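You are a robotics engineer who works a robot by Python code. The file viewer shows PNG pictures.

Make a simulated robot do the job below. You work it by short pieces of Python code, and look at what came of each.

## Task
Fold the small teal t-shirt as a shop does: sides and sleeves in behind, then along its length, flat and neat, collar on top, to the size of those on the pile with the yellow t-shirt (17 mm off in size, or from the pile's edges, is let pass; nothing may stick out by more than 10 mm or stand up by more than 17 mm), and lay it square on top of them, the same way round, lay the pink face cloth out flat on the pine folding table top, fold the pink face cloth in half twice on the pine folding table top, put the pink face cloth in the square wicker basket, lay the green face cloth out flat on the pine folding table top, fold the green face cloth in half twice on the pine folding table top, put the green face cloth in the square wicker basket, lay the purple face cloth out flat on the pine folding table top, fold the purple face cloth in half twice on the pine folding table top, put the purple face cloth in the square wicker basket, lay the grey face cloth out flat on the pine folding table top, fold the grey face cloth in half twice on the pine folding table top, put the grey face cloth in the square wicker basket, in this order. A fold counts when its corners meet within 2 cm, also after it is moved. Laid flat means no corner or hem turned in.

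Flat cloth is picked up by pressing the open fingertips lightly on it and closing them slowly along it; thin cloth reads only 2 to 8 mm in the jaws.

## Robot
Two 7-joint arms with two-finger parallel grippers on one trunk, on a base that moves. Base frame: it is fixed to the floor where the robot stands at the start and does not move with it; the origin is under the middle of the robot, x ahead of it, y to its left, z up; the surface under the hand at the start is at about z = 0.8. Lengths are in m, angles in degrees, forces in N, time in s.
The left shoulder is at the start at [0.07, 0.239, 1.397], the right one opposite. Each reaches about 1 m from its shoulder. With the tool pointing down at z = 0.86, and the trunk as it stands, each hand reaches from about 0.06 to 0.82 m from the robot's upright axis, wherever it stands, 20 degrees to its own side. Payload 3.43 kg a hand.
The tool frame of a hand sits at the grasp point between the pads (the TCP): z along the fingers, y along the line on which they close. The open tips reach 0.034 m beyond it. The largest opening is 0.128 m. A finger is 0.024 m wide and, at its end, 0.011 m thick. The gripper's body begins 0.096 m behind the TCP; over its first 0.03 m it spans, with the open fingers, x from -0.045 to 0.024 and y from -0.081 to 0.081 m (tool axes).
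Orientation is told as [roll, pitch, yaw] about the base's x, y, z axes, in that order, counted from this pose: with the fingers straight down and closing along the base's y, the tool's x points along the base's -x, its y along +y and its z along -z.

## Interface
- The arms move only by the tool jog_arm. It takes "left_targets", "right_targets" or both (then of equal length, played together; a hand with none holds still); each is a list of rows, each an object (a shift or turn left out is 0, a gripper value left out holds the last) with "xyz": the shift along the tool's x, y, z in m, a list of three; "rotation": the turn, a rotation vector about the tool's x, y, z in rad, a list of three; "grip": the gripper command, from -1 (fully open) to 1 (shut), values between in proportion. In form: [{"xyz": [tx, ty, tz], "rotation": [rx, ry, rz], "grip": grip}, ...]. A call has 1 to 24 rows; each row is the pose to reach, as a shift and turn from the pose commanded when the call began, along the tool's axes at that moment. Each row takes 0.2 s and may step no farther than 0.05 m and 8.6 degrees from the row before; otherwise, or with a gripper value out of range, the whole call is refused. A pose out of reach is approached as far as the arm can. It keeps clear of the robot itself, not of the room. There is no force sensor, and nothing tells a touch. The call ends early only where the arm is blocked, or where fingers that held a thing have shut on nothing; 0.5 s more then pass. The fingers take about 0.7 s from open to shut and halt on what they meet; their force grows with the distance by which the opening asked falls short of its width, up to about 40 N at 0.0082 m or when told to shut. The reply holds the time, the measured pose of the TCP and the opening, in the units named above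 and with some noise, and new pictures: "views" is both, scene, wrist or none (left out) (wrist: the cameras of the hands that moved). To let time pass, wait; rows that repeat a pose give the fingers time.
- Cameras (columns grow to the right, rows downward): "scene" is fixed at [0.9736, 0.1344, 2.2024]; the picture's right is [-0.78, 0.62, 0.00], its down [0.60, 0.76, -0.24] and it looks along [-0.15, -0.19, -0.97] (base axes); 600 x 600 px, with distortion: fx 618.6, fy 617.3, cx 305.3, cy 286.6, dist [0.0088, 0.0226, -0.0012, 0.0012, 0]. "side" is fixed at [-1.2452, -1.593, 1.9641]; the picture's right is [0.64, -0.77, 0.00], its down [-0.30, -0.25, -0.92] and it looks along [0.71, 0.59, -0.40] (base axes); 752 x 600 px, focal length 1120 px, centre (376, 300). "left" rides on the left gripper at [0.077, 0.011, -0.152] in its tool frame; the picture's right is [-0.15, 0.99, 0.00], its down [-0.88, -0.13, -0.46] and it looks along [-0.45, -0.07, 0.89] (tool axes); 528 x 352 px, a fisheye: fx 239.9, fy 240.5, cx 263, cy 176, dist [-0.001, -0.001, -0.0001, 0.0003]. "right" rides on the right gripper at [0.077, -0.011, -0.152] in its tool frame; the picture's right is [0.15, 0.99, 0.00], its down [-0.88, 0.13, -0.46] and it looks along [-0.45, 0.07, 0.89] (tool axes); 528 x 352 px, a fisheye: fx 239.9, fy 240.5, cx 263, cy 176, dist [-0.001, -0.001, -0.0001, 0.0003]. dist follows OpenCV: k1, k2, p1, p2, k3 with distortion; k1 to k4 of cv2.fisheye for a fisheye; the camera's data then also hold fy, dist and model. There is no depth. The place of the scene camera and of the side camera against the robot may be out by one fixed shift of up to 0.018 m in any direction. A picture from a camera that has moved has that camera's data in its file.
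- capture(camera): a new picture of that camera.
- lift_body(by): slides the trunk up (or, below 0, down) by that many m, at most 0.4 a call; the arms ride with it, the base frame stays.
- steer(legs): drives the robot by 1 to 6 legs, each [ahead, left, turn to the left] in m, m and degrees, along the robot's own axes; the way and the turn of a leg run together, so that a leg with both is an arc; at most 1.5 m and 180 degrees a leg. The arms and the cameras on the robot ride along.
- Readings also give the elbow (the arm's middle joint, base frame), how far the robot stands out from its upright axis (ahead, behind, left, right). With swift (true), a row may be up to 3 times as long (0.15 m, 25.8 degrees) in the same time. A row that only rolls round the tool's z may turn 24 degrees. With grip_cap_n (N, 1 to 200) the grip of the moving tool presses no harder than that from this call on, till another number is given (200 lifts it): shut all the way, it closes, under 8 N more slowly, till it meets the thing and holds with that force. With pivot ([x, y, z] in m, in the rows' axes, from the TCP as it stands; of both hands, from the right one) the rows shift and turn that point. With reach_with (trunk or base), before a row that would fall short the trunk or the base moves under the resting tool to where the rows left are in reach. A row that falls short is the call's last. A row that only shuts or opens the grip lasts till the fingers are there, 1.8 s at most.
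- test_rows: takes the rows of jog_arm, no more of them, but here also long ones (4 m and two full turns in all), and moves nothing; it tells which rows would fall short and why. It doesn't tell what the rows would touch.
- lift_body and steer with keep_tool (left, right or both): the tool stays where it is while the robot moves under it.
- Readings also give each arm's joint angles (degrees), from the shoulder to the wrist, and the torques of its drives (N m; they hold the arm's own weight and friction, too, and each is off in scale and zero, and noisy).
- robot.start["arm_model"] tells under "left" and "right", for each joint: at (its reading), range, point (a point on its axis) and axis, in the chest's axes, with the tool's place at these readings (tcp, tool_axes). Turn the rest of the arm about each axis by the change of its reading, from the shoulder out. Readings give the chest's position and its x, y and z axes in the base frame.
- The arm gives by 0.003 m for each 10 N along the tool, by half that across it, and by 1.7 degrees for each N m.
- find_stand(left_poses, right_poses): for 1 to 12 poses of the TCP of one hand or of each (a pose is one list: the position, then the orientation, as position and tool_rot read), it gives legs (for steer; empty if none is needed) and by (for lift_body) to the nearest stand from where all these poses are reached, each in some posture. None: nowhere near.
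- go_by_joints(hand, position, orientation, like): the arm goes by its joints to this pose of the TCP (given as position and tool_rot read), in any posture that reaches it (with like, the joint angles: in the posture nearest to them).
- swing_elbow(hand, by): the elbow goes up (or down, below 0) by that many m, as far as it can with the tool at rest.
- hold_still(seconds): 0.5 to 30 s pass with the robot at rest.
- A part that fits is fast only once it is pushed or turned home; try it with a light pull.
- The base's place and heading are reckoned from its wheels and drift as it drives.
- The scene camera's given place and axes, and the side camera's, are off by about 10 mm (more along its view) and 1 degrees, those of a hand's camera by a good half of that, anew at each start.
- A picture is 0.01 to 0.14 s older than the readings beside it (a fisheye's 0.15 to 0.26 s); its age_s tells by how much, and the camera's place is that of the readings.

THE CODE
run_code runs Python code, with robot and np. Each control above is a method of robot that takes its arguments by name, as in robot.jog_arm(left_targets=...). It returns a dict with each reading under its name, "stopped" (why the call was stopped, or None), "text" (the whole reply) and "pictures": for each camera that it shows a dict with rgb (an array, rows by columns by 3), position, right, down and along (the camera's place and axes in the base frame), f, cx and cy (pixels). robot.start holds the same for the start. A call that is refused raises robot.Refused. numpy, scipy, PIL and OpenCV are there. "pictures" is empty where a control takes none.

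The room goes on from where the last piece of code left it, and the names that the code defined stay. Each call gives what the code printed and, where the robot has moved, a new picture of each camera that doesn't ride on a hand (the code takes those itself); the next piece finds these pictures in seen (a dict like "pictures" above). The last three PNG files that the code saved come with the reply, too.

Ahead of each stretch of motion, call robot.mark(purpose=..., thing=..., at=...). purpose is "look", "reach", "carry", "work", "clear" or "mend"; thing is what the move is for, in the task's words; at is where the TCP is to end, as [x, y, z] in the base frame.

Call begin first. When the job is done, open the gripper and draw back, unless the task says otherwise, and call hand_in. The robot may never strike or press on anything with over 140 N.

Request:
begin()

```text
The code runs in /workdir/runs/start0.
time_s: 0.0
left_position: [0.6632, 0.2861, 0.9983]
left_tool_rot: [0.0, 0.1, 0.1]
left_width: 0.1279
left_joint angles: [42.0, 22.7, -25.0, 84.9, 36.8, -114.8, 23.1]
left_joint torques: [33.86, 3.21, 5.88, 2.54, 0.23, -0.11, 0.03]
left_elbow: [0.36, 0.392, 1.119]
right_position: [0.47, -0.2275, 1.073]
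right_tool_rot: [0.0, 0.1, 0.0]
right_width: 0.1279
right_joint angles: [98.6, 47.0, -116.8, 127.7, 81.8, -70.3, 80.7]
right_joint torques: [21.15, -1.25, 8.15, 1.67, -0.11, 0.02, 0.16]
right_elbow: [0.382, -0.533, 1.429]
trunk travel left (down, up): [-0.877, 0.063]
robot x, y, heading: [0.0002, -0.003, -0.1]
stands out: [0.72, 0.3, 0.47, 0.61]
chest position: [0.0058, -0.0004, 1.3966]
chest axes: [[1.0, 0.0, -0.0041], [0.0, 1.0, 0.0003], [0.0041, -0.0003, 1.0]]
at 0 s; pictures: scene, side
```

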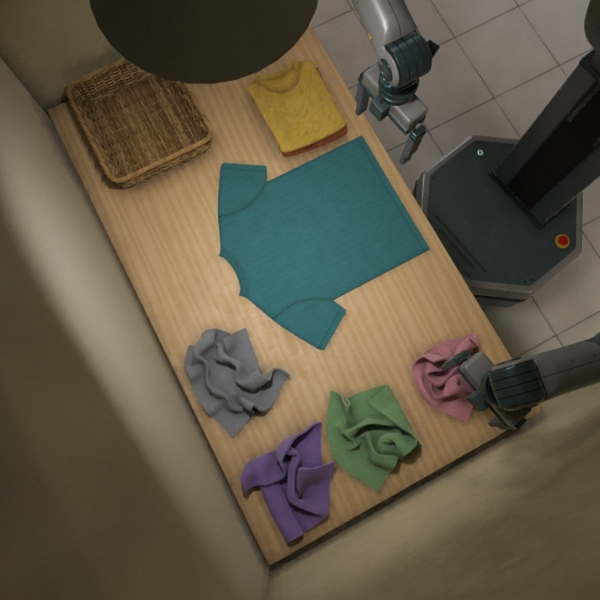

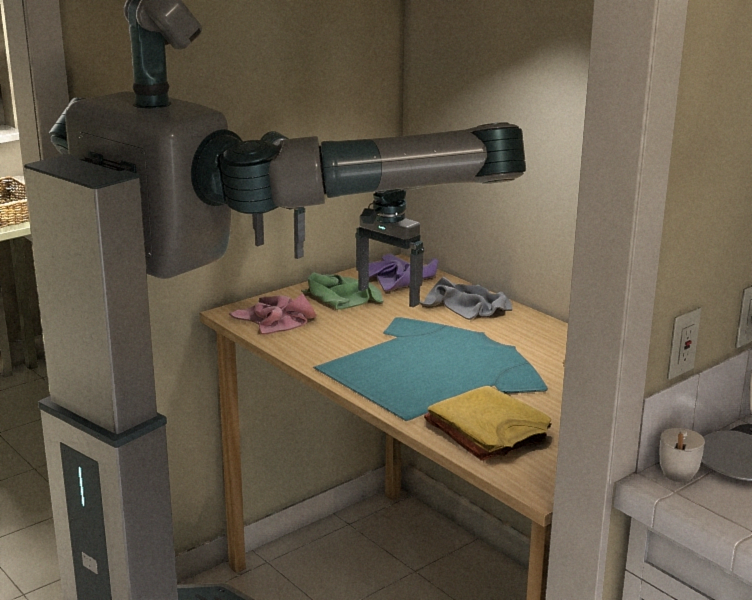

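```python
import numpy as np, cv2, json
from PIL import Image
print(robot.start.keys())
print(robot.start['text'])
for k,v in robot.start['pictures'].items():
    print(k,{a:b for a,b in v.items() if a!='rgb'})
print(json.dumps(robot.start['arm_model'],default=lambda o:np.array(o).tolist()))
P={}
for c in ['scene','side','left','right']:
    r=robot.capture(camera=c)
    P[c]=r['pictures'][c]
    print(c,{a:b for a,b in P[c].items() if a!='rgb'})
Image.fromarray(P['scene']['rgb']).resize((1200,1200),Image.LANCZOS).save('s.png')
Image.fromarray(P['left']['rgb']).resize((1056,704),Image.LANCZOS).save('l.png')
Image.fromarray(P['right']['rgb']).resize((1056,704),Image.LANCZOS).save('r.png')
```

```text
dict_keys(['stopped', 'text', 'time_s', 'left_position', 'left_tool_rot', 'left_width', 'left_joint angles', 'left_joint torques', 'left_elbow', 'right_position', 'right_tool_rot', 'right_width', 'right_joint angles', 'right_joint torques', 'right_elbow', 'trunk travel left (down, up)', 'robot x, y, heading', 'stands out', 'chest position', 'chest axes', 'pictures', 'arm_model'])
time_s: 0.0
left_position: [0.6632, 0.2861, 0.9983]
left_tool_rot: [0.0, 0.1, 0.1]
left_width: 0.1279
left_joint angles: [42.0, 22.7, -25.0, 84.9, 36.8, -114.8, 23.1]
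left_joint torques: [33.86, 3.21, 5.88, 2.54, 0.23, -0.11, 0.03]
left_elbow: [0.36, 0.392, 1.119]
right_position: [0.47, -0.2275, 1.073]
right_tool_rot: [0.0, 0.1, 0.0]
right_width: 0.1279
right_joint angles: [98.6, 47.0, -116.8, 127.7, 81.8, -70.3, 80.7]
right_joint torques: [21.15, -1.25, 8.15, 1.67, -0.11, 0.02, 0.16]
right_elbow: [0.382, -0.533, 1.429]
trunk travel left (down, up): [-0.877, 0.063]
robot x, y, heading: [0.0002, -0.003, -0.1]
stands out: [0.72, 0.3, 0.47, 0.61]
chest position: [0.0058, -0.0004, 1.3966]
chest axes: [[1.0, 0.0, -0.0041], [0.0, 1.0, 0.0003], [0.0041, -0.0003, 1.0]]
scene {'position': array([0.9736, 0.1344, 2.2024]), 'right': array([-0.783,  0.622,  0.   ]), 'down': array([ 0.6035,  0.7598, -0.2418]), 'along': array([-0.1504, -0.1893, -0.9703]), 'f': 618.6, 'cx': 305.3, 'cy': 286.6, 'fy': 617.3, 'dist': array([ 0.0088,  0.0226, -0.0012,  0.0012,  0.    ]), 'model': 'radial', 'age_s': 0.027}
right {'position': array([ 0.3928, -0.2404,  1.2251]), 'right': array([-1.453e-01,  9.894e-01,  9.000e-04]), 'down': array([0.8818, 0.1291, 0.4537]), 'along': array([ 0.4488,  0.0666, -0.8912]), 'f': 239.9, 'cx': 263.0, 'cy': 176.0, 'fy': 240.5, 'dist': array([-0.001 , -0.001 , -0.0001,  0.0003]), 'model': 'fisheye', 'age_s': 0.183}
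left {'position': array([0.5859, 0.2976, 1.1503]), 'right': array([ 1.444e-01,  9.896e-01, -1.000e-04]), 'down': array([ 0.8818, -0.1286,  0.4539]), 'along': array([ 0.4491, -0.0656, -0.8911]), 'f': 239.9, 'cx': 263.0, 'cy': 176.0, 'fy': 240.5, 'dist': array([-0.001 , -0.001 , -0.0001,  0.0003]), 'model': 'fisheye', 'age_s': 0.182}
side {'position': array([-1.2452, -1.593 ,  1.9641]), 'right': array([ 0.6394, -0.7689,  0.    ]), 'down': array([-0.3043, -0.253 , -0.9184]), 'along': array([ 0.7061,  0.5872, -0.3957]), 'f': 1119.6, 'cx': 376.0, 'cy': 300.0, 'age_s': 0.041}
{"left": {"at": [41.98, 22.72, -25.03, 84.91, 36.76, -114.82, 23.13], "range": [[-66.0, 170.0], [-23.0, 147.0], [-147.0, 147.0], [2.0, 144.0], [-164.0, 164.0], [-115.0, 115.0], [-172.0, 172.0]], "point": [[0.0642, 0.1637, 0.0006], [0.0642, 0.2398, 0.0006], [0.1439, 0.2894, -0.0873], [0.3552, 0.3925, -0.2762], [0.4628, 0.368, -0.2541], [0.6534, 0.2868, -0.1567], [0.6538, 0.2868, -0.2117]], "axis": [[0.0, -1.0, 0.0003], [0.7406, 0.0002, 0.6719], [-0.6198, -0.386, 0.6833], [-0.0783, -0.8359, -0.5432], [-0.8328, 0.3544, -0.4253], [-0.3907, -0.9205, -0.002], [-0.0064, 0.0006, 1.0]], "slides": [false, false, false, false, false, false, false], "tcp": [0.655, 0.2867, -0.3927], "tool_axes": [[-1.0, -0.0023, -0.0064], [-0.0023, 1.0, -0.0006], [0.0064, -0.0006, -1.0]]}, "right": {"at": [98.6, 47.04, -116.77, 127.67, 81.83, -70.26, 80.74], "range": [[-66.0, 170.0], [-23.0, 147.0], [-147.0, 147.0], [2.0, 144.0], [-164.0, 164.0], [-115.0, 115.0], [-172.0, 172.0]], "point": [[0.0642, -0.1629, 0.0007], [0.0642, -0.239, 0.0007], [0.1508, -0.3331, 0.0142], [0.3761, -0.5327, 0.0344], [0.4244, -0.4394, -0.0061], [0.4597, -0.2268, -0.0832], [0.46, -0.2268, -0.1382]], "axis": [[0.0, -1.0, 0.0003], [0.1536, -0.0003, -0.9881],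 [0.6735, -0.7317, 0.1049], [0.1885, 0.3072, 0.9328], [0.1542, 0.9288, -0.337], [0.9868, -0.1617, 0.0061], [0.0061, -0.0002, -1.0]], "slides": [false, false, false, false, false, false, false], "tcp": [0.4611, -0.2269, -0.3192], "tool_axes": [[-1.0, 0.0007, -0.0061], [0.0007, 1.0, -0.0002], [0.0061, -0.0002, -1.0]]}}
scene {'position': array([0.9736, 0.1344, 2.2024]), 'right': array([-0.783,  0.622,  0.   ]), 'down': array([ 0.6035,  0.7598, -0.2418]), 'along': array([-0.1504, -0.1893, -0.9703]), 'f': 618.6, 'cx': 305.3, 'cy': 286.6, 'fy': 617.3, 'dist': array([ 0.0088,  0.0226, -0.0012,  0.0012,  0.    ]), 'model': 'radial', 'age_s': 0.027}
side {'position': array([-1.2452, -1.593 ,  1.9641]), 'right': array([ 0.6394, -0.7689,  0.    ]), 'down': array([-0.3043, -0.253 , -0.9184]), 'along': array([ 0.7061,  0.5872, -0.3957]), 'f': 1119.6, 'cx': 376.0, 'cy': 300.0, 'age_s': 0.041}
left {'position': array([0.5859, 0.2976, 1.1503]), 'right': array([ 1.444e-01,  9.896e-01, -1.000e-04]), 'down': array([ 0.8818, -0.1286,  0.4539]), 'along': array([ 0.4491, -0.0656, -0.8911]), 'f': 239.9, 'cx': 263.0, 'cy': 176.0, 'fy': 240.5, 'dist': array([-0.001 , -0.001 , -0.0001,  0.0003]), 'model': 'fisheye', 'age_s': 0.182}
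right {'position': array([ 0.3928, -0.2404,  1.2251]), 'right': array([-1.453e-01,  9.894e-01,  9.000e-04]), 'down': array([0.8818, 0.1291, 0.4537]), 'along': array([ 0.4488,  0.0666, -0.8912]), 'f': 239.9, 'cx': 263.0, 'cy': 176.0, 'fy': 240.5, 'dist': array([-0.001 , -0.001 , -0.0001,  0.0003]), 'model': 'fisheye', 'age_s': 0.183}
at 0 s; pictures: s.png, l.png, r.png
```

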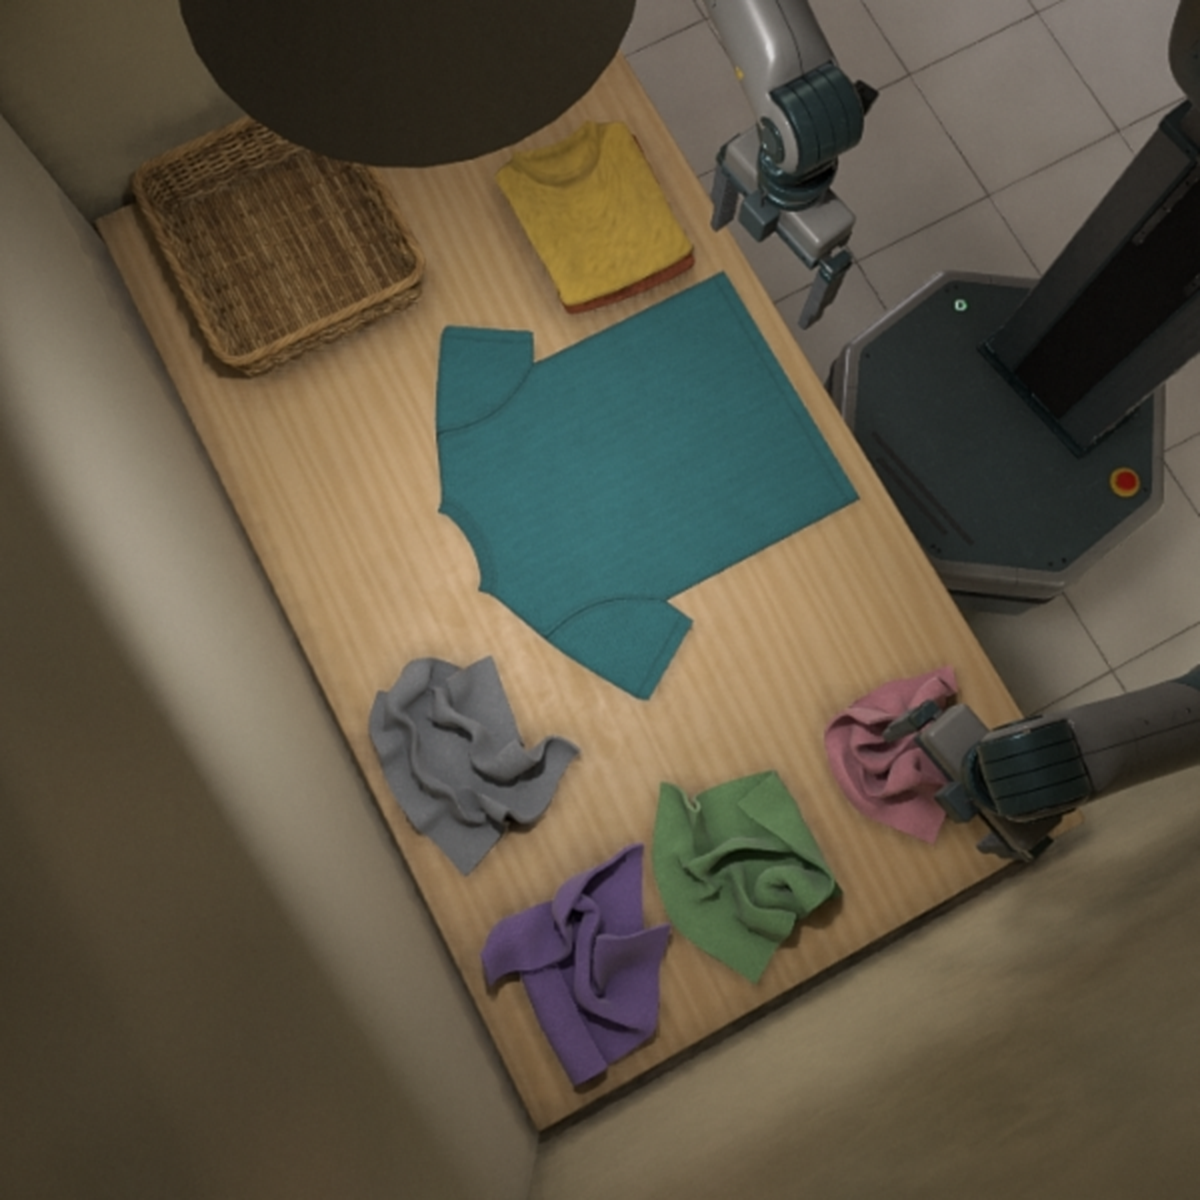

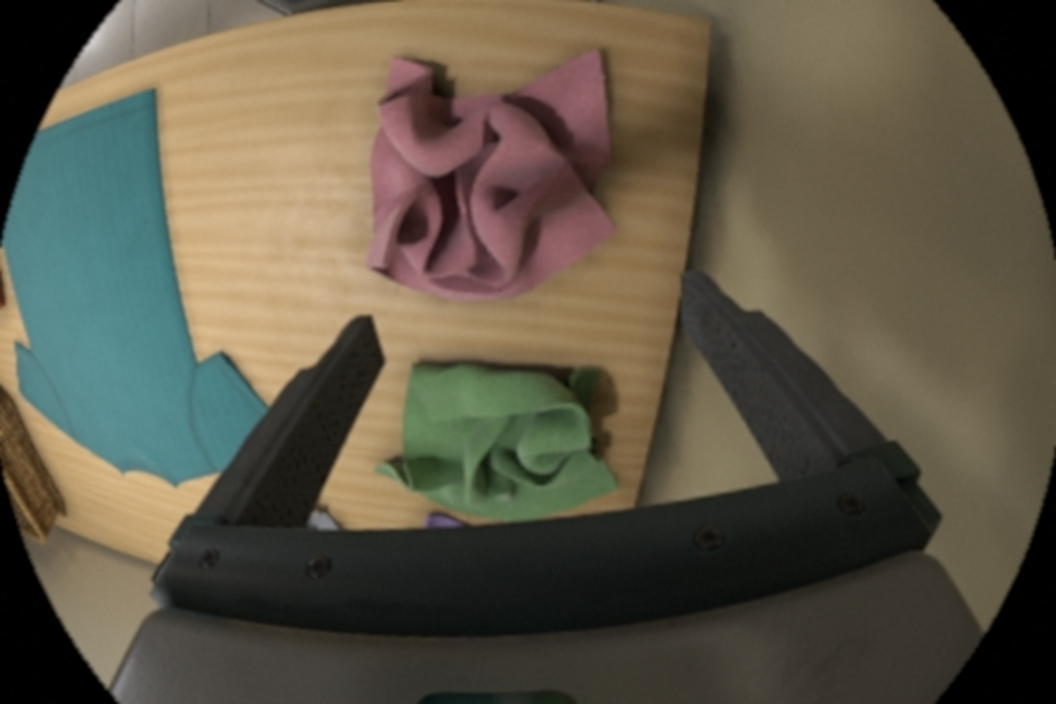

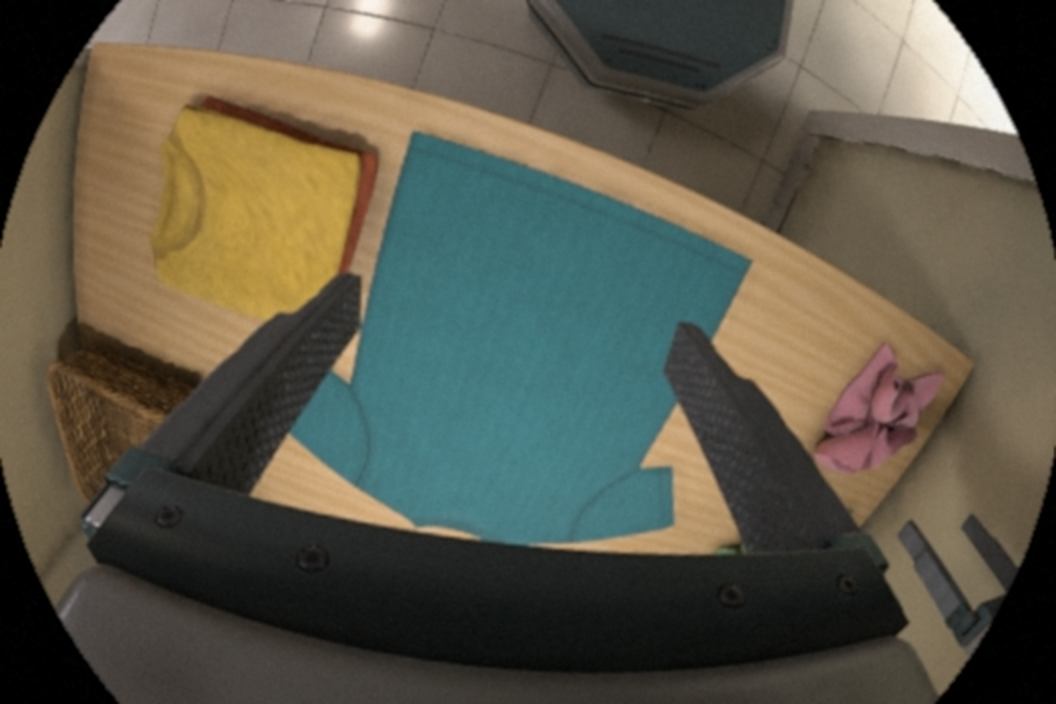

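```python
from scipy.spatial.transform import Rotation as Rot
from scipy.optimize import least_squares
from PIL import ImageDraw
def camR(c): 
    R=np.array([c['right'],c['down'],c['along']],float)
    u,s,vt=np.linalg.svd(R); return u@vt
def proj(c,X):
    X=np.atleast_2d(np.asarray(X,float))
    q=(X-c['position'])@camR(c).T
    fx=c['f'];fy=c.get('fy',fx)
    m=c.get('model')
    if m=='fisheye':
        r=np.hypot(q[:,0],q[:,1])+1e-12; th=np.arctan2(r,q[:,2]); k=c['dist']
        td=th*(1+k[0]*th**2+k[1]*th**4+k[2]*th**6+k[3]*th**8)
        x=q[:,0]/r*td;y=q[:,1]/r*td
    else:
        x=q[:,0]/q[:,2];y=q[:,1]/q[:,2]
        if m=='radial':
            k1,k2,p1,p2,k3=c['dist'];r2=x*x+y*y;f=1+k1*r2+k2*r2**2+k3*r2**3
            x,y=x*f+2*p1*x*y+p2*(r2+2*x*x),y*f+p1*(r2+2*y*y)+2*p2*x*y
    return np.stack([fx*x+c['cx'],fy*y+c['cy']],1)
def ray(c,uv):
    uv=np.atleast_2d(np.asarray(uv,float))
    fx=c['f'];fy=c.get('fy',fx);m=c.get('model')
    x=(uv[:,0]-c['cx'])/fx;y=(uv[:,1]-c['cy'])/fy
    if m=='fisheye':
        td=np.hypot(x,y)+1e-12;th=td.copy();k=c['dist']
        for _ in range(10): th=td/(1+k[0]*th**2+k[1]*th**4+k[2]*th**6+k[3]*th**8)
        d=np.stack([x/td*np.sin(th),y/td*np.sin(th),np.cos(th)],1)
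    else:
        if m=='radial':
            K=np.array([[fx,0,c['cx']],[0,fy,c['cy']],[0,0,1]])
            p=cv2.undistortPoints(uv.reshape(-1,1,2),K,np.array(c['dist'])).reshape(-1,2);x,y=p[:,0],p[:,1]
        d=np.stack([x,y,np.ones_like(x)],1)
    d=d@camR(c);return d/np.linalg.norm(d,axis=1,keepdims=True)
def onz(c,uv,z):
    d=ray(c,uv);t=(z-c['position'][2])/d[:,2];return c['position']+d*t[:,None]
def tri(obs):
    A=np.zeros((3,3));b=np.zeros(3)
    for c,uv in obs:
        d=ray(c,uv)[0];M=np.eye(3)-np.outer(d,d);A+=M;b+=M@c['position']
    X=np.linalg.solve(A,b)
    return X,[float(np.linalg.norm(np.cross(X-c['position'],ray(c,uv)[0]))) for c,uv in obs]
def ortho(c,z,x0=0.35,x1=1.25,y0=-0.8,y1=0.55,res=0.00125,grid=0.05,name=None,pts=None,gain=1.0):
    # picture: up=+x, left=+y
    xs=np.arange(x1,x0,-res);ys=np.arange(y1,y0,-res)
    Y,X=np.meshgrid(ys,xs)
    uv=proj(c,np.stack([X.ravel(),Y.ravel(),np.full(X.size,z)],1)).astype(np.float32)
    im=cv2.remap(c['rgb'],uv[:,0].reshape(X.shape),uv[:,1].reshape(X.shape),cv2.INTER_CUBIC)
    if gain!=1.0: im=np.clip(im.astype(float)*gain,0,255).astype(np.uint8)
    if name is None: return im
    I=Image.fromarray(im).convert('RGBA');ov=Image.new('RGBA',I.size,(0,0,0,0));D=ImageDraw.Draw(ov)
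    if grid:
        for x in np.arange(np.ceil(x0/grid)*grid,x1,grid):
            r=(x1-x)/res;D.line([(0,r),(I.size[0],r)],fill=(255,255,255,60));D.text((2,r-11),'%.2f'%x,fill=(255,255,0,255))
        for y in np.arange(np.ceil(y0/grid)*grid,y1,grid):
            r=(y1-y)/res;D.line([(r,0),(r,I.size[1])],fill=(255,255,255,60));D.text((r+2,2),'%.2f'%y,fill=(255,255,0,255))
    if pts is not None:
        for p in pts:
            u=(y1-p[1])/res;v=(x1-p[0])/res;D.ellipse([u-3,v-3,u+3,v+3],outline=(255,0,0,255))
    Image.alpha_composite(I,ov).convert('RGB').save(name)
    return im
def crop(c,u0,v0,u1,v1,s,name,gain=1.0):
    im=np.clip(c['rgb'][v0:v1,u0:u1].astype(float)*gain,0,255).astype(np.uint8)
    Image.fromarray(im).resize(((u1-u0)*s,(v1-v0)*s),Image.BICUBIC).save(name)
ortho(P['scene'],0.8,name='o1.png')
ortho(P['right'],0.8,name='o2.png')
ortho(P['left'],0.8,name='o3.png')
```

```text
at 0 s; pictures: o1.png, o2.png, o3.png
```

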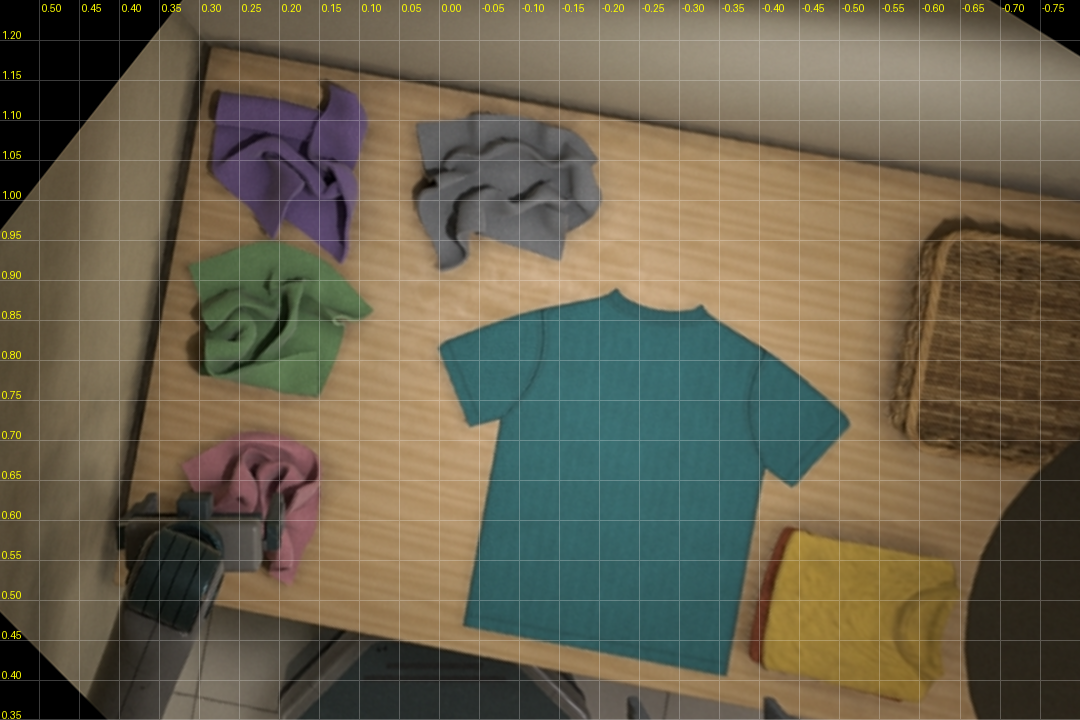

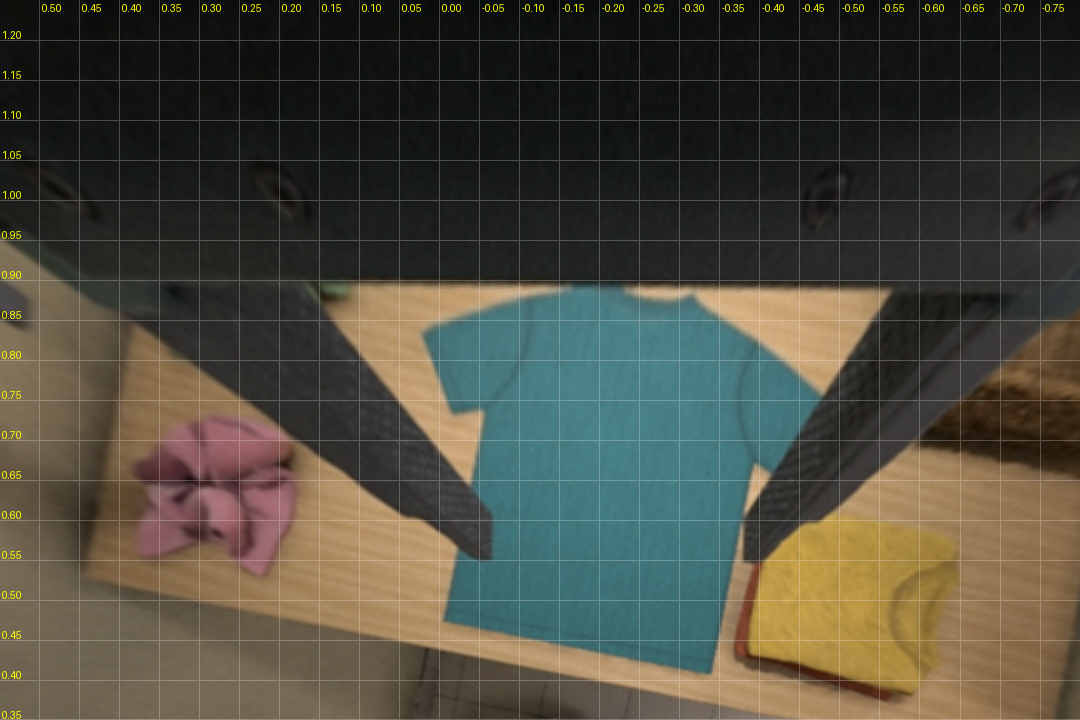

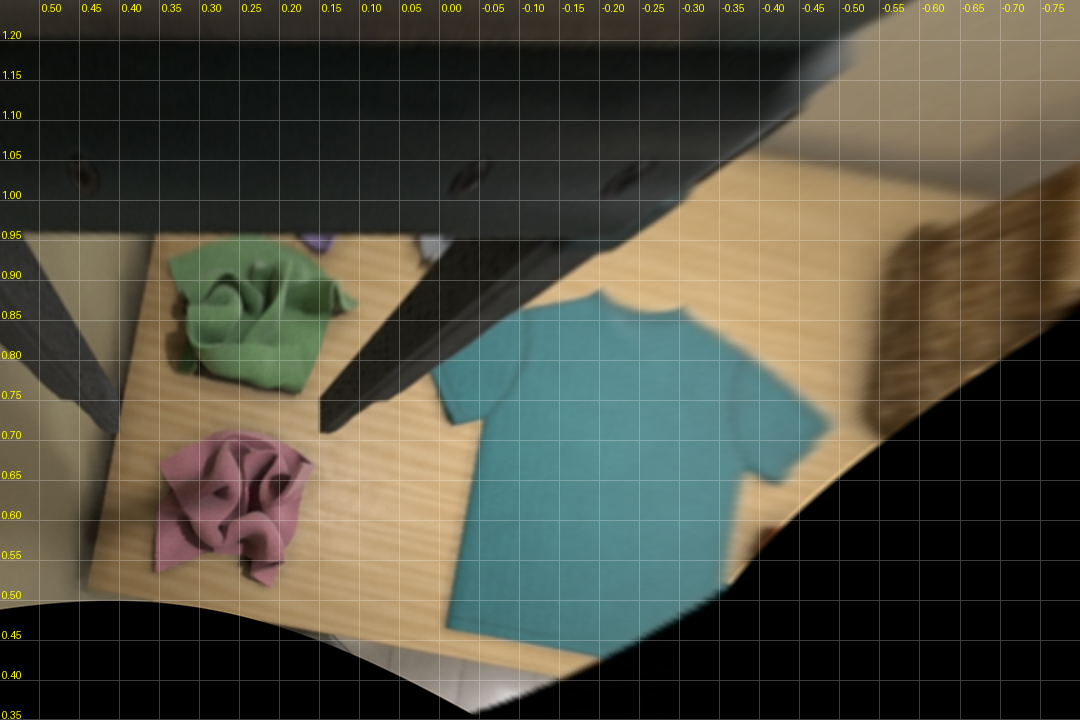

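```python
def avgcap(cam,n=4):
    ps=[robot.capture(camera=cam)['pictures'][cam] for _ in range(n)]
    c=dict(ps[-1]);c['rgb']=np.mean([p['rgb'].astype(float) for p in ps],0).round().astype(np.uint8)
    c['position']=np.mean([p['position'] for p in ps],0)
    return c
for k in P: P[k]=avgcap(k,4)
P0=dict(P)
def gcrop(c,u0,v0,u1,v1,s,name,gain=1.0,step=10,pts=None):
    im=np.clip(c['rgb'][v0:v1,u0:u1].astype(float)*gain,0,255).astype(np.uint8)
    I=Image.fromarray(im).resize(((u1-u0)*s,(v1-v0)*s),Image.BICUBIC).convert('RGBA')
    ov=Image.new('RGBA',I.size,(0,0,0,0));D=ImageDraw.Draw(ov)
    if step:
      for u in range(-(-u0//step)*step,u1,step):
        x=(u-u0+0.5)*s;D.line([(x,0),(x,I.size[1])],fill=(255,255,255,45));D.text((x+1,1),str(u),fill=(255,255,0,255))
      for v in range(-(-v0//step)*step,v1,step):
        y=(v-v0+0.5)*s;D.line([(0,y),(I.size[0],y)],fill=(255,255,255,45));D.text((1,y+1),str(v),fill=(255,255,0,255))
    if pts is not None:
        for p in pts:
            x=(p[0]-u0+0.5)*s;y=(p[1]-v0+0.5)*s;D.ellipse([x-3,y-3,x+3,y+3],outline=(255,0,0,255))
    Image.alpha_composite(I,ov).convert('RGB').save(name)
gcrop(P['side'],190,180,580,530,3,'a.png',1.3,20)
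gcrop(P['side'],400,340,580,490,6,'b.png',1.3,10)
gcrop(P['scene'],220,30,440,190,5,'c.png',1.3,10)
```

```text
at 0 s; pictures: a.png, b.png, c.png
```

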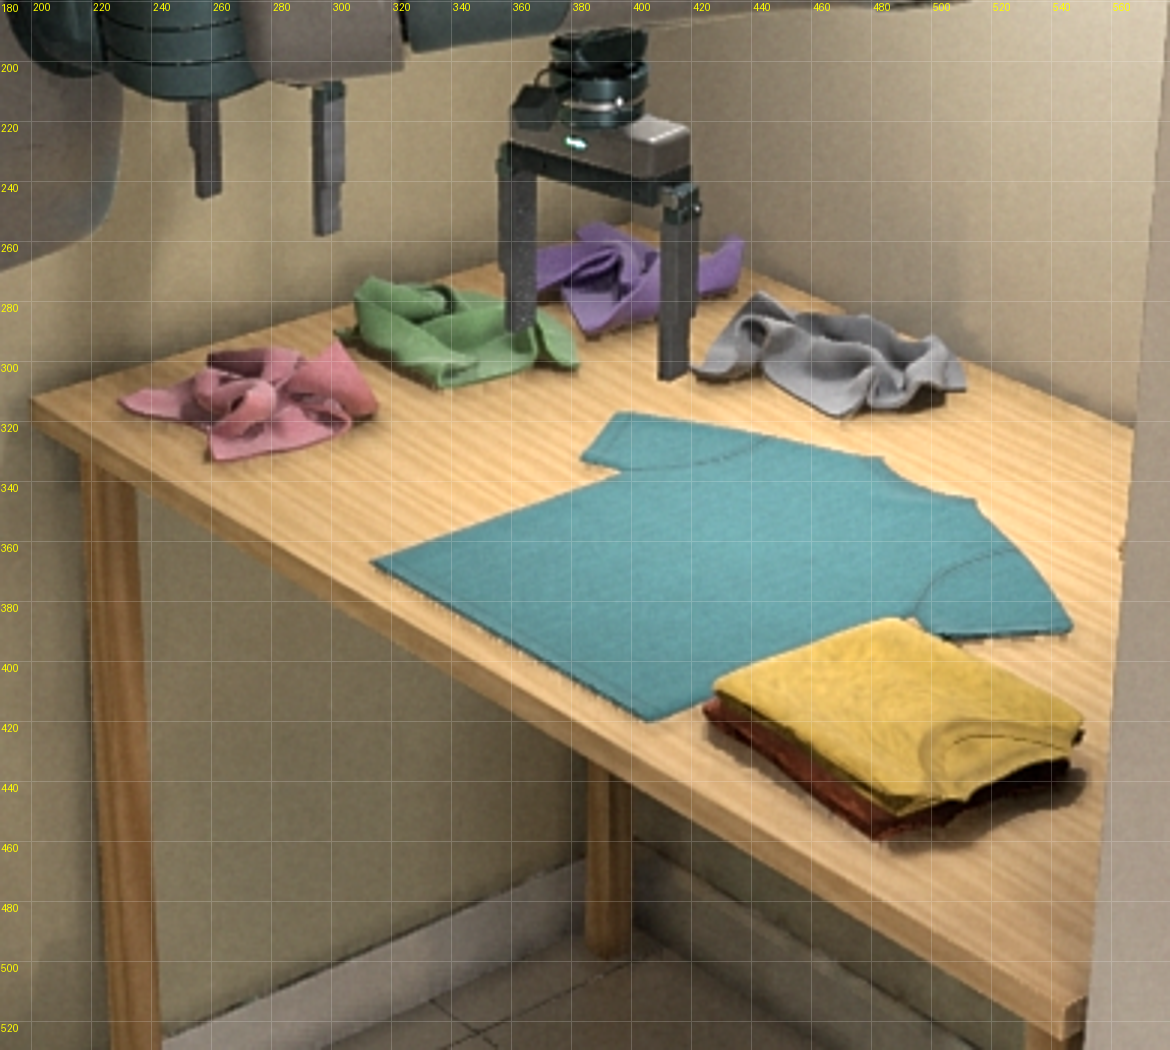

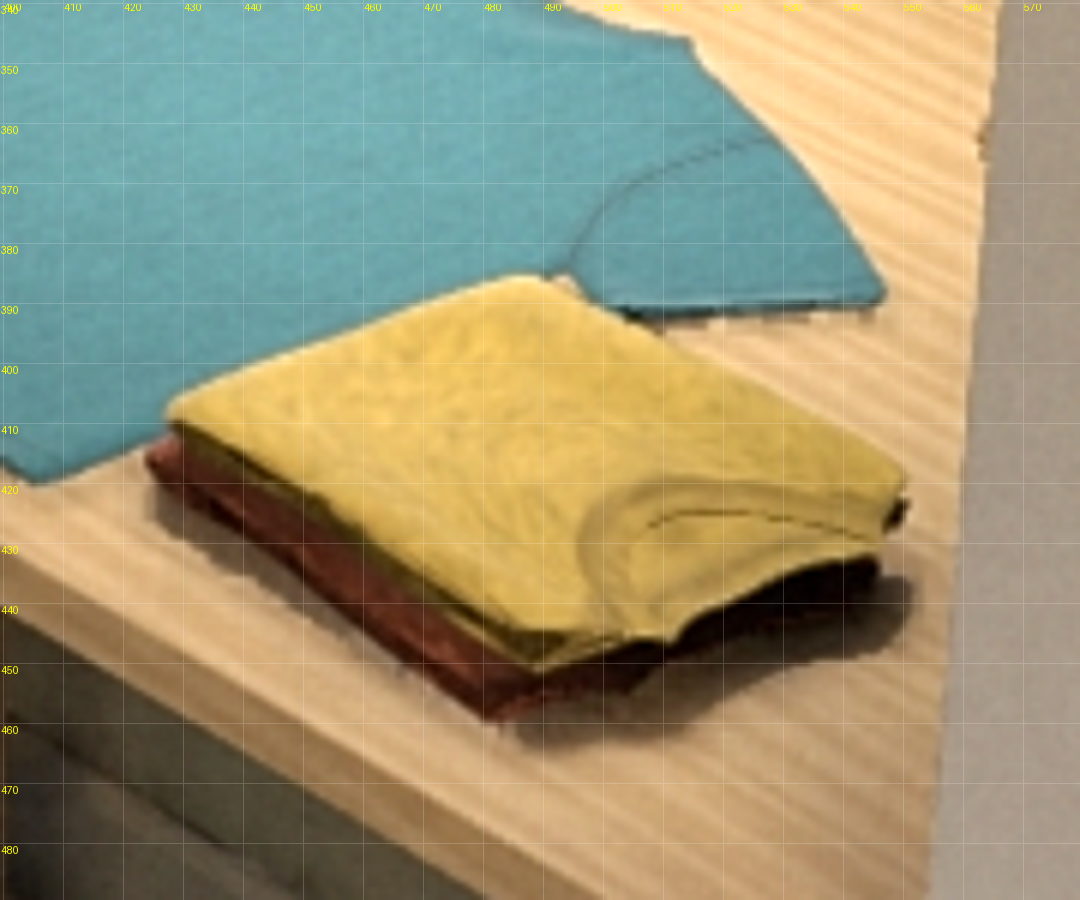

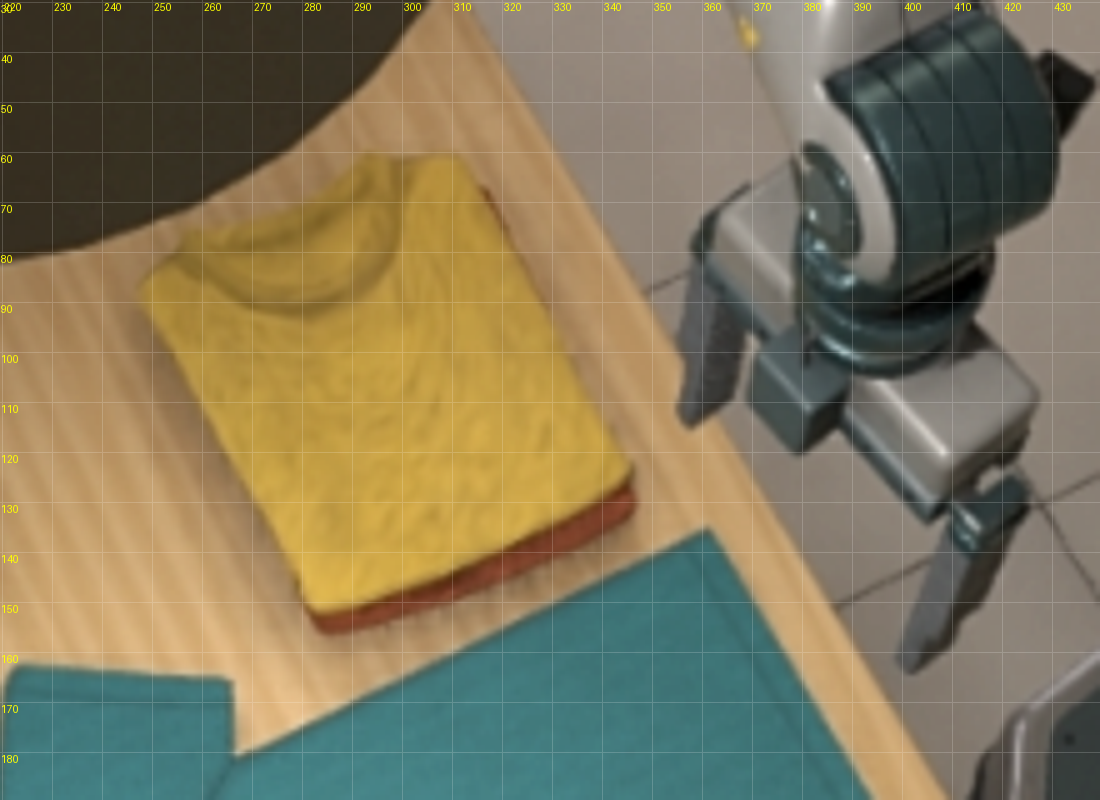

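```python
gcrop(P['scene'],200,120,450,370,4,'a.png',1.3,10)
gcrop(P['right'],20,0,528,330,3,'b.png',1.3,20)
gcrop(P['left'],0,0,420,300,3,'c.png',1.3,20)
```

```text
at 0 s; pictures: a.png, b.png, c.png
```

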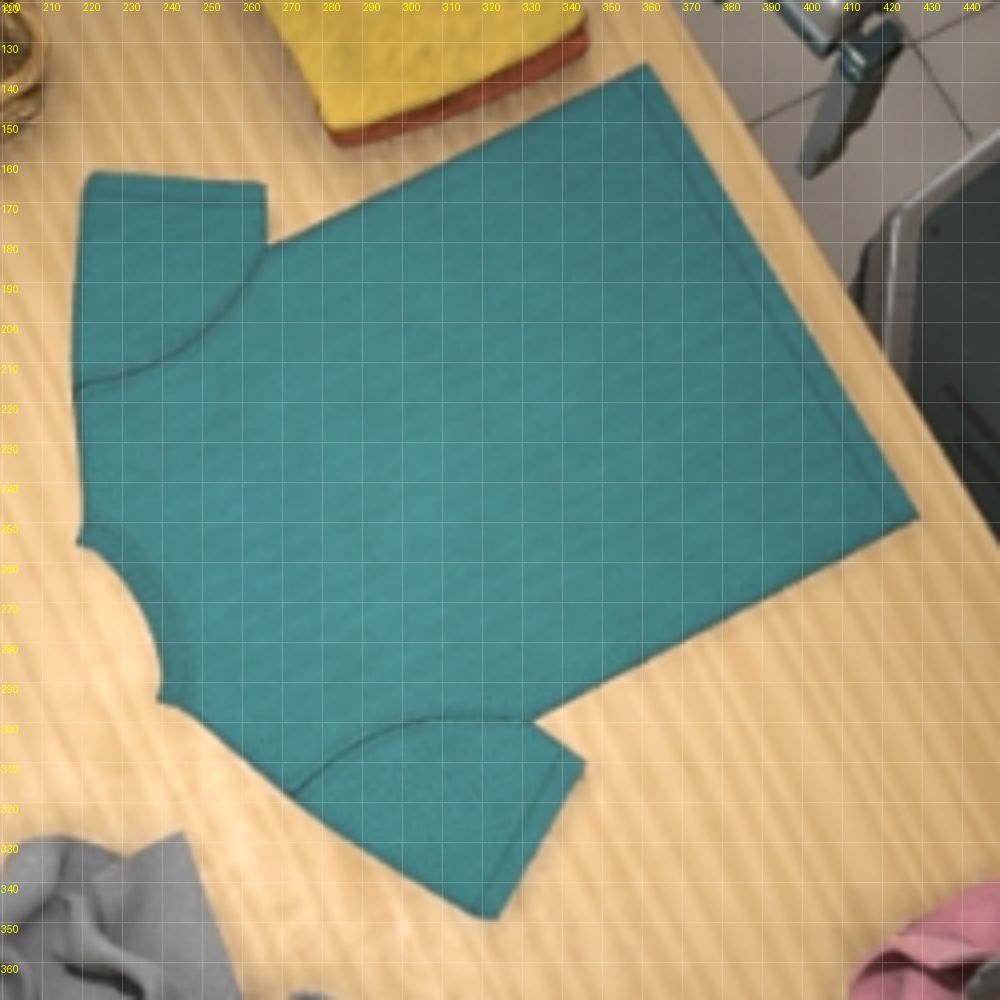

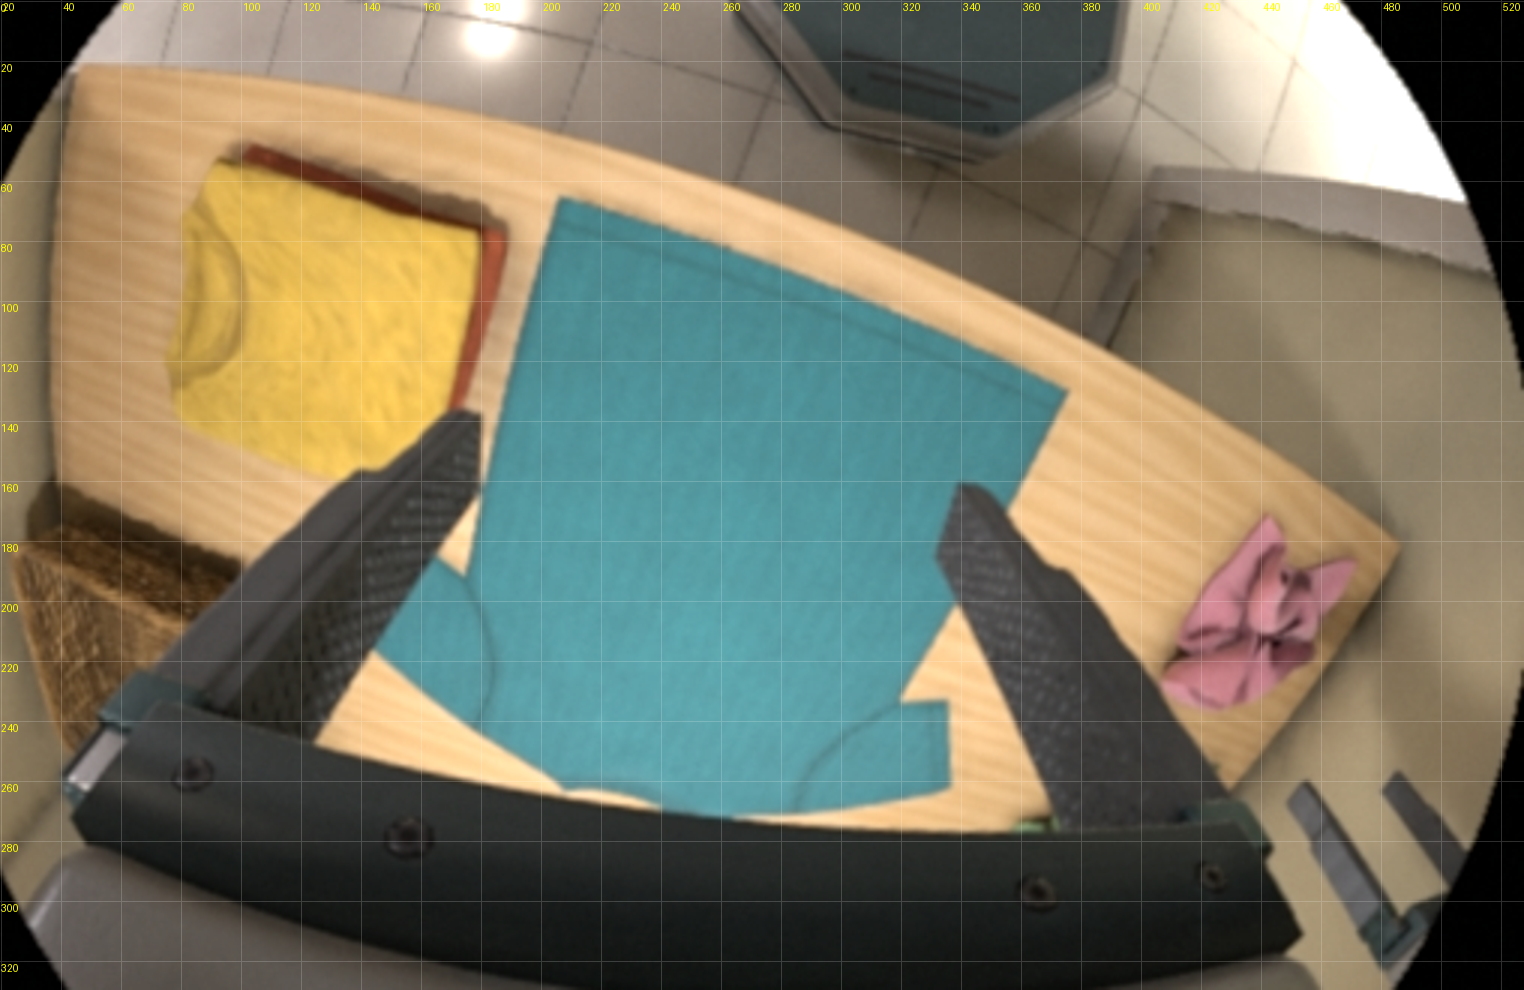

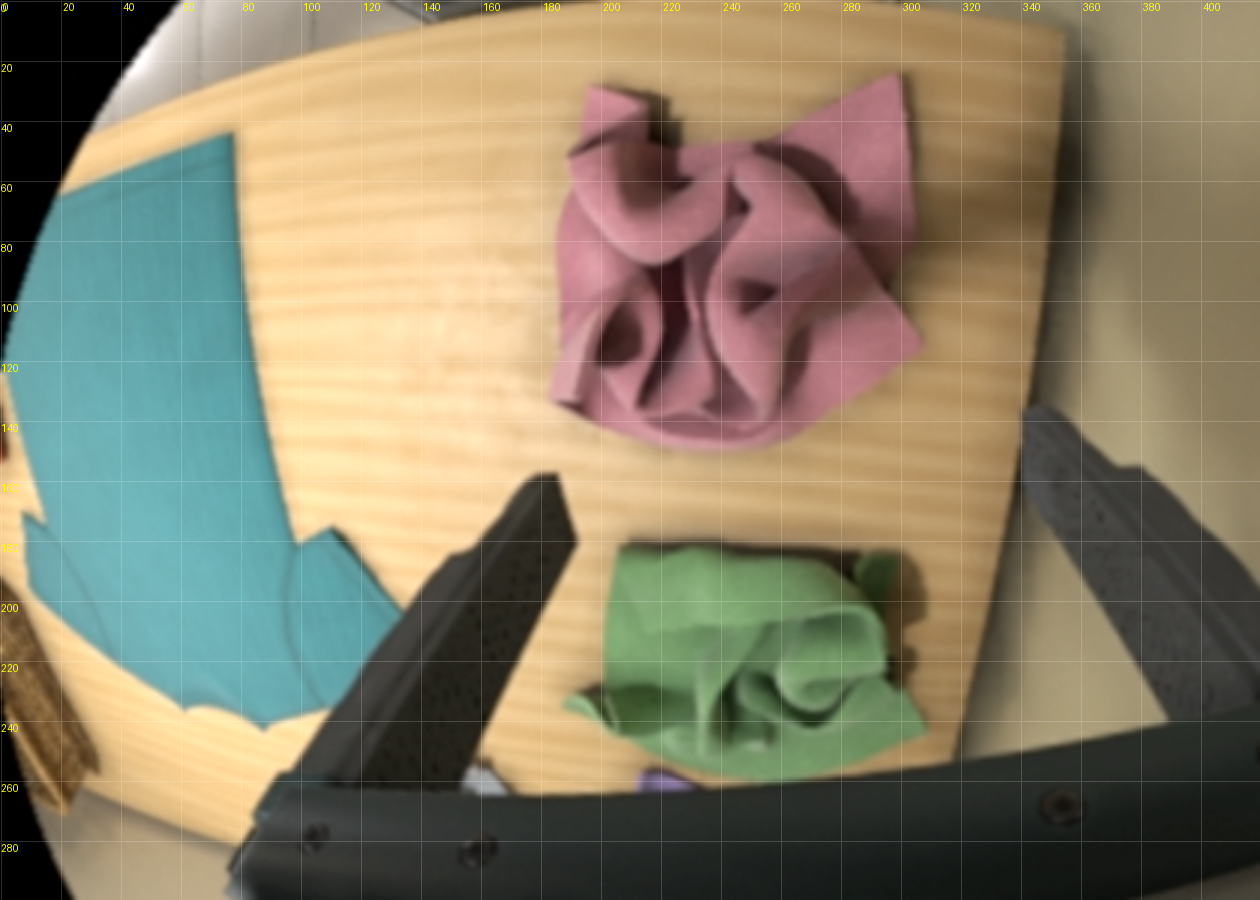

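```python
OBS={'scene':{'HR':(361.25,135.0),'HL':(429.5,248.75),'AL':(332.75,299.75),'UL':(346.5,310),'TL':(323,350.5),'CL':(238.5,294.75),'CR':(218.25,255.5),'TR':(221.25,162.25),'UR':(266,165.5),'AR':(266.25,181)},
'right':{'HR':(205.8,65.2),'HL':(376.2,129.5),'AL':(319.5,233.5),'UL':(335.5,232.8),'TL':(336.5,262.2),'CR':(207.8,263.2),'AR':(175.2,191.8),'tFL':(486.2,180.8),'tFR':(45.2,21.2)},
'left':{'HL':(77.5,43.2),'AL':(98.8,181.2),'UL':(110.5,174.8),'CL':(87.8,243.2),'CR':(61.2,236.5),'UR':(6.8,169.8),'TR':(9.5,197.5),'AR':(14.8,174.8),'tFL':(354.5,9.8)},
'side':{'HL':(312.8,366.8),'HR':(406.2,420.2),'AL':(396.8,336.8),'UL':(382.8,332.5),'TL':(395.5,316.5),'CL':(483.8,331.8),'CR':(514.8,345.5),'TR':(547.5,389.2),'AR':(494.5,384.5),'tFL':(199.8,312.5),'tFR':(544.8,514.5)}}
R0=np.diag([-1.,1,-1])
def toolR(rpy): return Rot.from_euler('xyz',rpy,degrees=True).as_matrix()@R0
def rpy_of(R): return Rot.from_matrix(R@R0.T).as_euler('xyz',degrees=True)
st=robot.start
def tp(h,p,s=st): return np.array(s[h+'_position'])+toolR(s[h+'_tool_rot'])@np.array(p)
ANCH=[('side',tp('right',[0,0.0695,0.034]),(362.8,290.0),1),('side',tp('right',[0,-0.0695,0.034]),(414.5,305.5),1),
('side',tp('left',[0,0.0695,0.034]),(259.2,245.0),1),('side',tp('left',[0,-0.0695,0.034]),(298.5,257.5),1),
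('scene',tp('right',[-0.012,-0.064,0.034]),(357.5,115.5),1),('scene',tp('right',[-0.012,0.075,0.034]),(401.9,164.1),1),
('right',tp('right',[0.0115,-0.064,0.034]),(179.8,137.5),1),('right',tp('right',[-0.0115,-0.064,0.034]),(179.8,162.8),1),
('right',tp('right',[0.0115,0.064,0.034]),(338.8,160.8),1),('right',tp('right',[-0.0115,0.064,0.034]),(331.2,185.2),1),
('left',tp('left',[0.0115,-0.064,0.034]),(185.2,157.2),1),('left',tp('left',[-0.0115,-0.064,0.034]),(192.2,179.8),1),
('left',tp('left',[0.0115,0.064,0.034]),(340.5,135.2),1),('left',tp('left',[-0.0115,0.064,0.034]),(339.8,158.8),1)]
def adj(c,p):
    # p: shift and rotation in the camera's own axes
    R=camR(c);c=dict(c);c['position']=np.array(c['position'])+R.T@p[:3]
    R2=Rot.from_rotvec(p[3:6]).as_matrix()@R
    c['right'],c['down'],c['along']=R2;return c
cams=['scene','side','left','right'];names=sorted({n for o in OBS.values() for n in o})
x0=[np.zeros(24),[0.8]]
for n in names:
    k=[c for c in cams if n in OBS[c]][0];x0.append(onz(P0[k],OBS[k][n],0.8)[0][:2])
x0=np.concatenate(x0)
def resid(x,show=False):
    C={k:adj(P0[k],x[6*i:6*i+6]) for i,k in enumerate(cams)};z=x[24];r=[]
    for j,n in enumerate(names):
        X=[x[25+2*j],x[26+2*j],z+(0 if n[0]=='t' else 0.003)]
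        for k in cams:
            if n in OBS[k]:
                e=proj(C[k],X)[0]-OBS[k][n];r+=list(e/0.6)
                if show: print(n,k,e.round(1))
    for k,X,uv,s in ANCH:
        e=proj(C[k],X)[0]-uv;r+=list(e/s)
        if show: print('anch',k,e.round(1))
    for i,k in enumerate(cams):
        sp,sr=(0.014,0.014) if i<2 else (0.004,0.008)
        r+=list(x[6*i:6*i+3]/sp)+list(x[6*i+3:6*i+6]/sr)
    return np.array(r)
sol=least_squares(resid,x0,x_scale=0.01);resid(sol.x,True)
CAL={k:sol.x[6*i:6*i+6] for i,k in enumerate(cams)}
cov=np.linalg.inv(sol.jac.T@sol.jac)
print('z',sol.x[24],np.sqrt(cov[24,24]))
for k in cams: print(k,(CAL[k][:3]*1000).round(1),np.degrees(CAL[k][3:]).round(2))
PT={n:sol.x[25+2*j:27+2*j] for j,n in enumerate(names)}
for j,n in enumerate(names): print(n,PT[n].round(4),np.sqrt(np.diag(cov)[25+2*j:27+2*j]).round(4))
```

```text
AL scene [0.1 0.2]
AL side [ 0.2 -0.4]
AL left [-0.3 -0.2]
AL right [-0.   0.1]
AR scene [0.3 0. ]
AR side [-0.4 -0. ]
AR left [0.  0.4]
AR right [-0.6  0.2]
CL scene [ 0.1 -0.5]
CL side [-0.2 -0.5]
CL left [-0.1  0.6]
CR scene [ 0.2 -0.4]
CR side [-0.2  0. ]
CR left [-0.1  0.7]
CR right [0.  0.1]
HL scene [0.3 0.1]
HL side [-0.3 -0.1]
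HL left [-0.5  0.1]
HL right [-0.1  0.3]
HR scene [-0.  0.]
HR side [0.5 0.3]
HR right [ 0.4 -0.1]
TL scene [0.1 0.1]
TL side [0.2 0.2]
TL right [ 0.1 -0.1]
TR scene [-0.1  0.5]
TR side [0.4 0.2]
TR left [ 0.2 -0.7]
UL scene [-0.4  0.5]
UL side [0.1 0.8]
UL left [0.1 0. ]
UL right [ 0.2 -0.6]
UR scene [-0.4  0. ]
UR left [ 0.4 -0.6]
tFL side [0.1 0.1]
tFL left [-0. -0.]
tFL right [0.3 0.2]
tFR side [-0.1  0. ]
tFR right [-0.1  0.1]
anch side [ 0.4 -1.1]
anch side [-0.6 -0.4]
anch side [-0.2 -0.2]
anch side [-0.  -0.4]
anch scene [ 0.1 -0.7]
anch scene [-0.6 -0.5]
anch right [ 0.8 -0.1]
anch right [0.4 0.9]
anch right [-0.7 -0.6]
anch right [-0.7 -0.6]
anch left [ 0.8 -1.3]
anch left [ 0.9 -0.1]
anch left [-1.2 -0.6]
anch left [0.  1.6]
z 0.7976014314507001 0.0012432459067640983
scene [-4.6 -5.7 -3.8] [ 1.01 -0.7  -0.14]
side [  2.9  -1.8 -11.2] [-0.22 -0.43  0.06]
left [ 0.3 -1.3  5.8] [0.45 0.17 0.05]
right [ 3.4 -3.3 11.2] [ 0.   -0.5   0.43]
AL [ 0.7286 -0.0501] [0.0014 0.0011]
AR [ 0.6674 -0.3791] [0.0016 0.0014]
CL [ 0.8914 -0.1975] [0.0019 0.0016]
CR [ 0.871  -0.3025] [0.0019 0.0016]
HL [ 0.4706 -0.0027] [0.0011 0.0011]
HR [ 0.4095 -0.3292] [0.0013 0.0012]
TL [0.821  0.0273] [0.0019 0.0014]
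TR [ 0.7247 -0.4856] [0.0019 0.0019]
UL [ 0.7206 -0.0118] [0.0013 0.0011]
UR [ 0.6443 -0.4124] [0.0019 0.0021]
tFL [0.5204 0.4382] [0.0013 0.0014]
tFR [ 0.2981 -0.7388] [0.0023 0.0025]
at 0 s; pictures: none, as the robot has not moved
```

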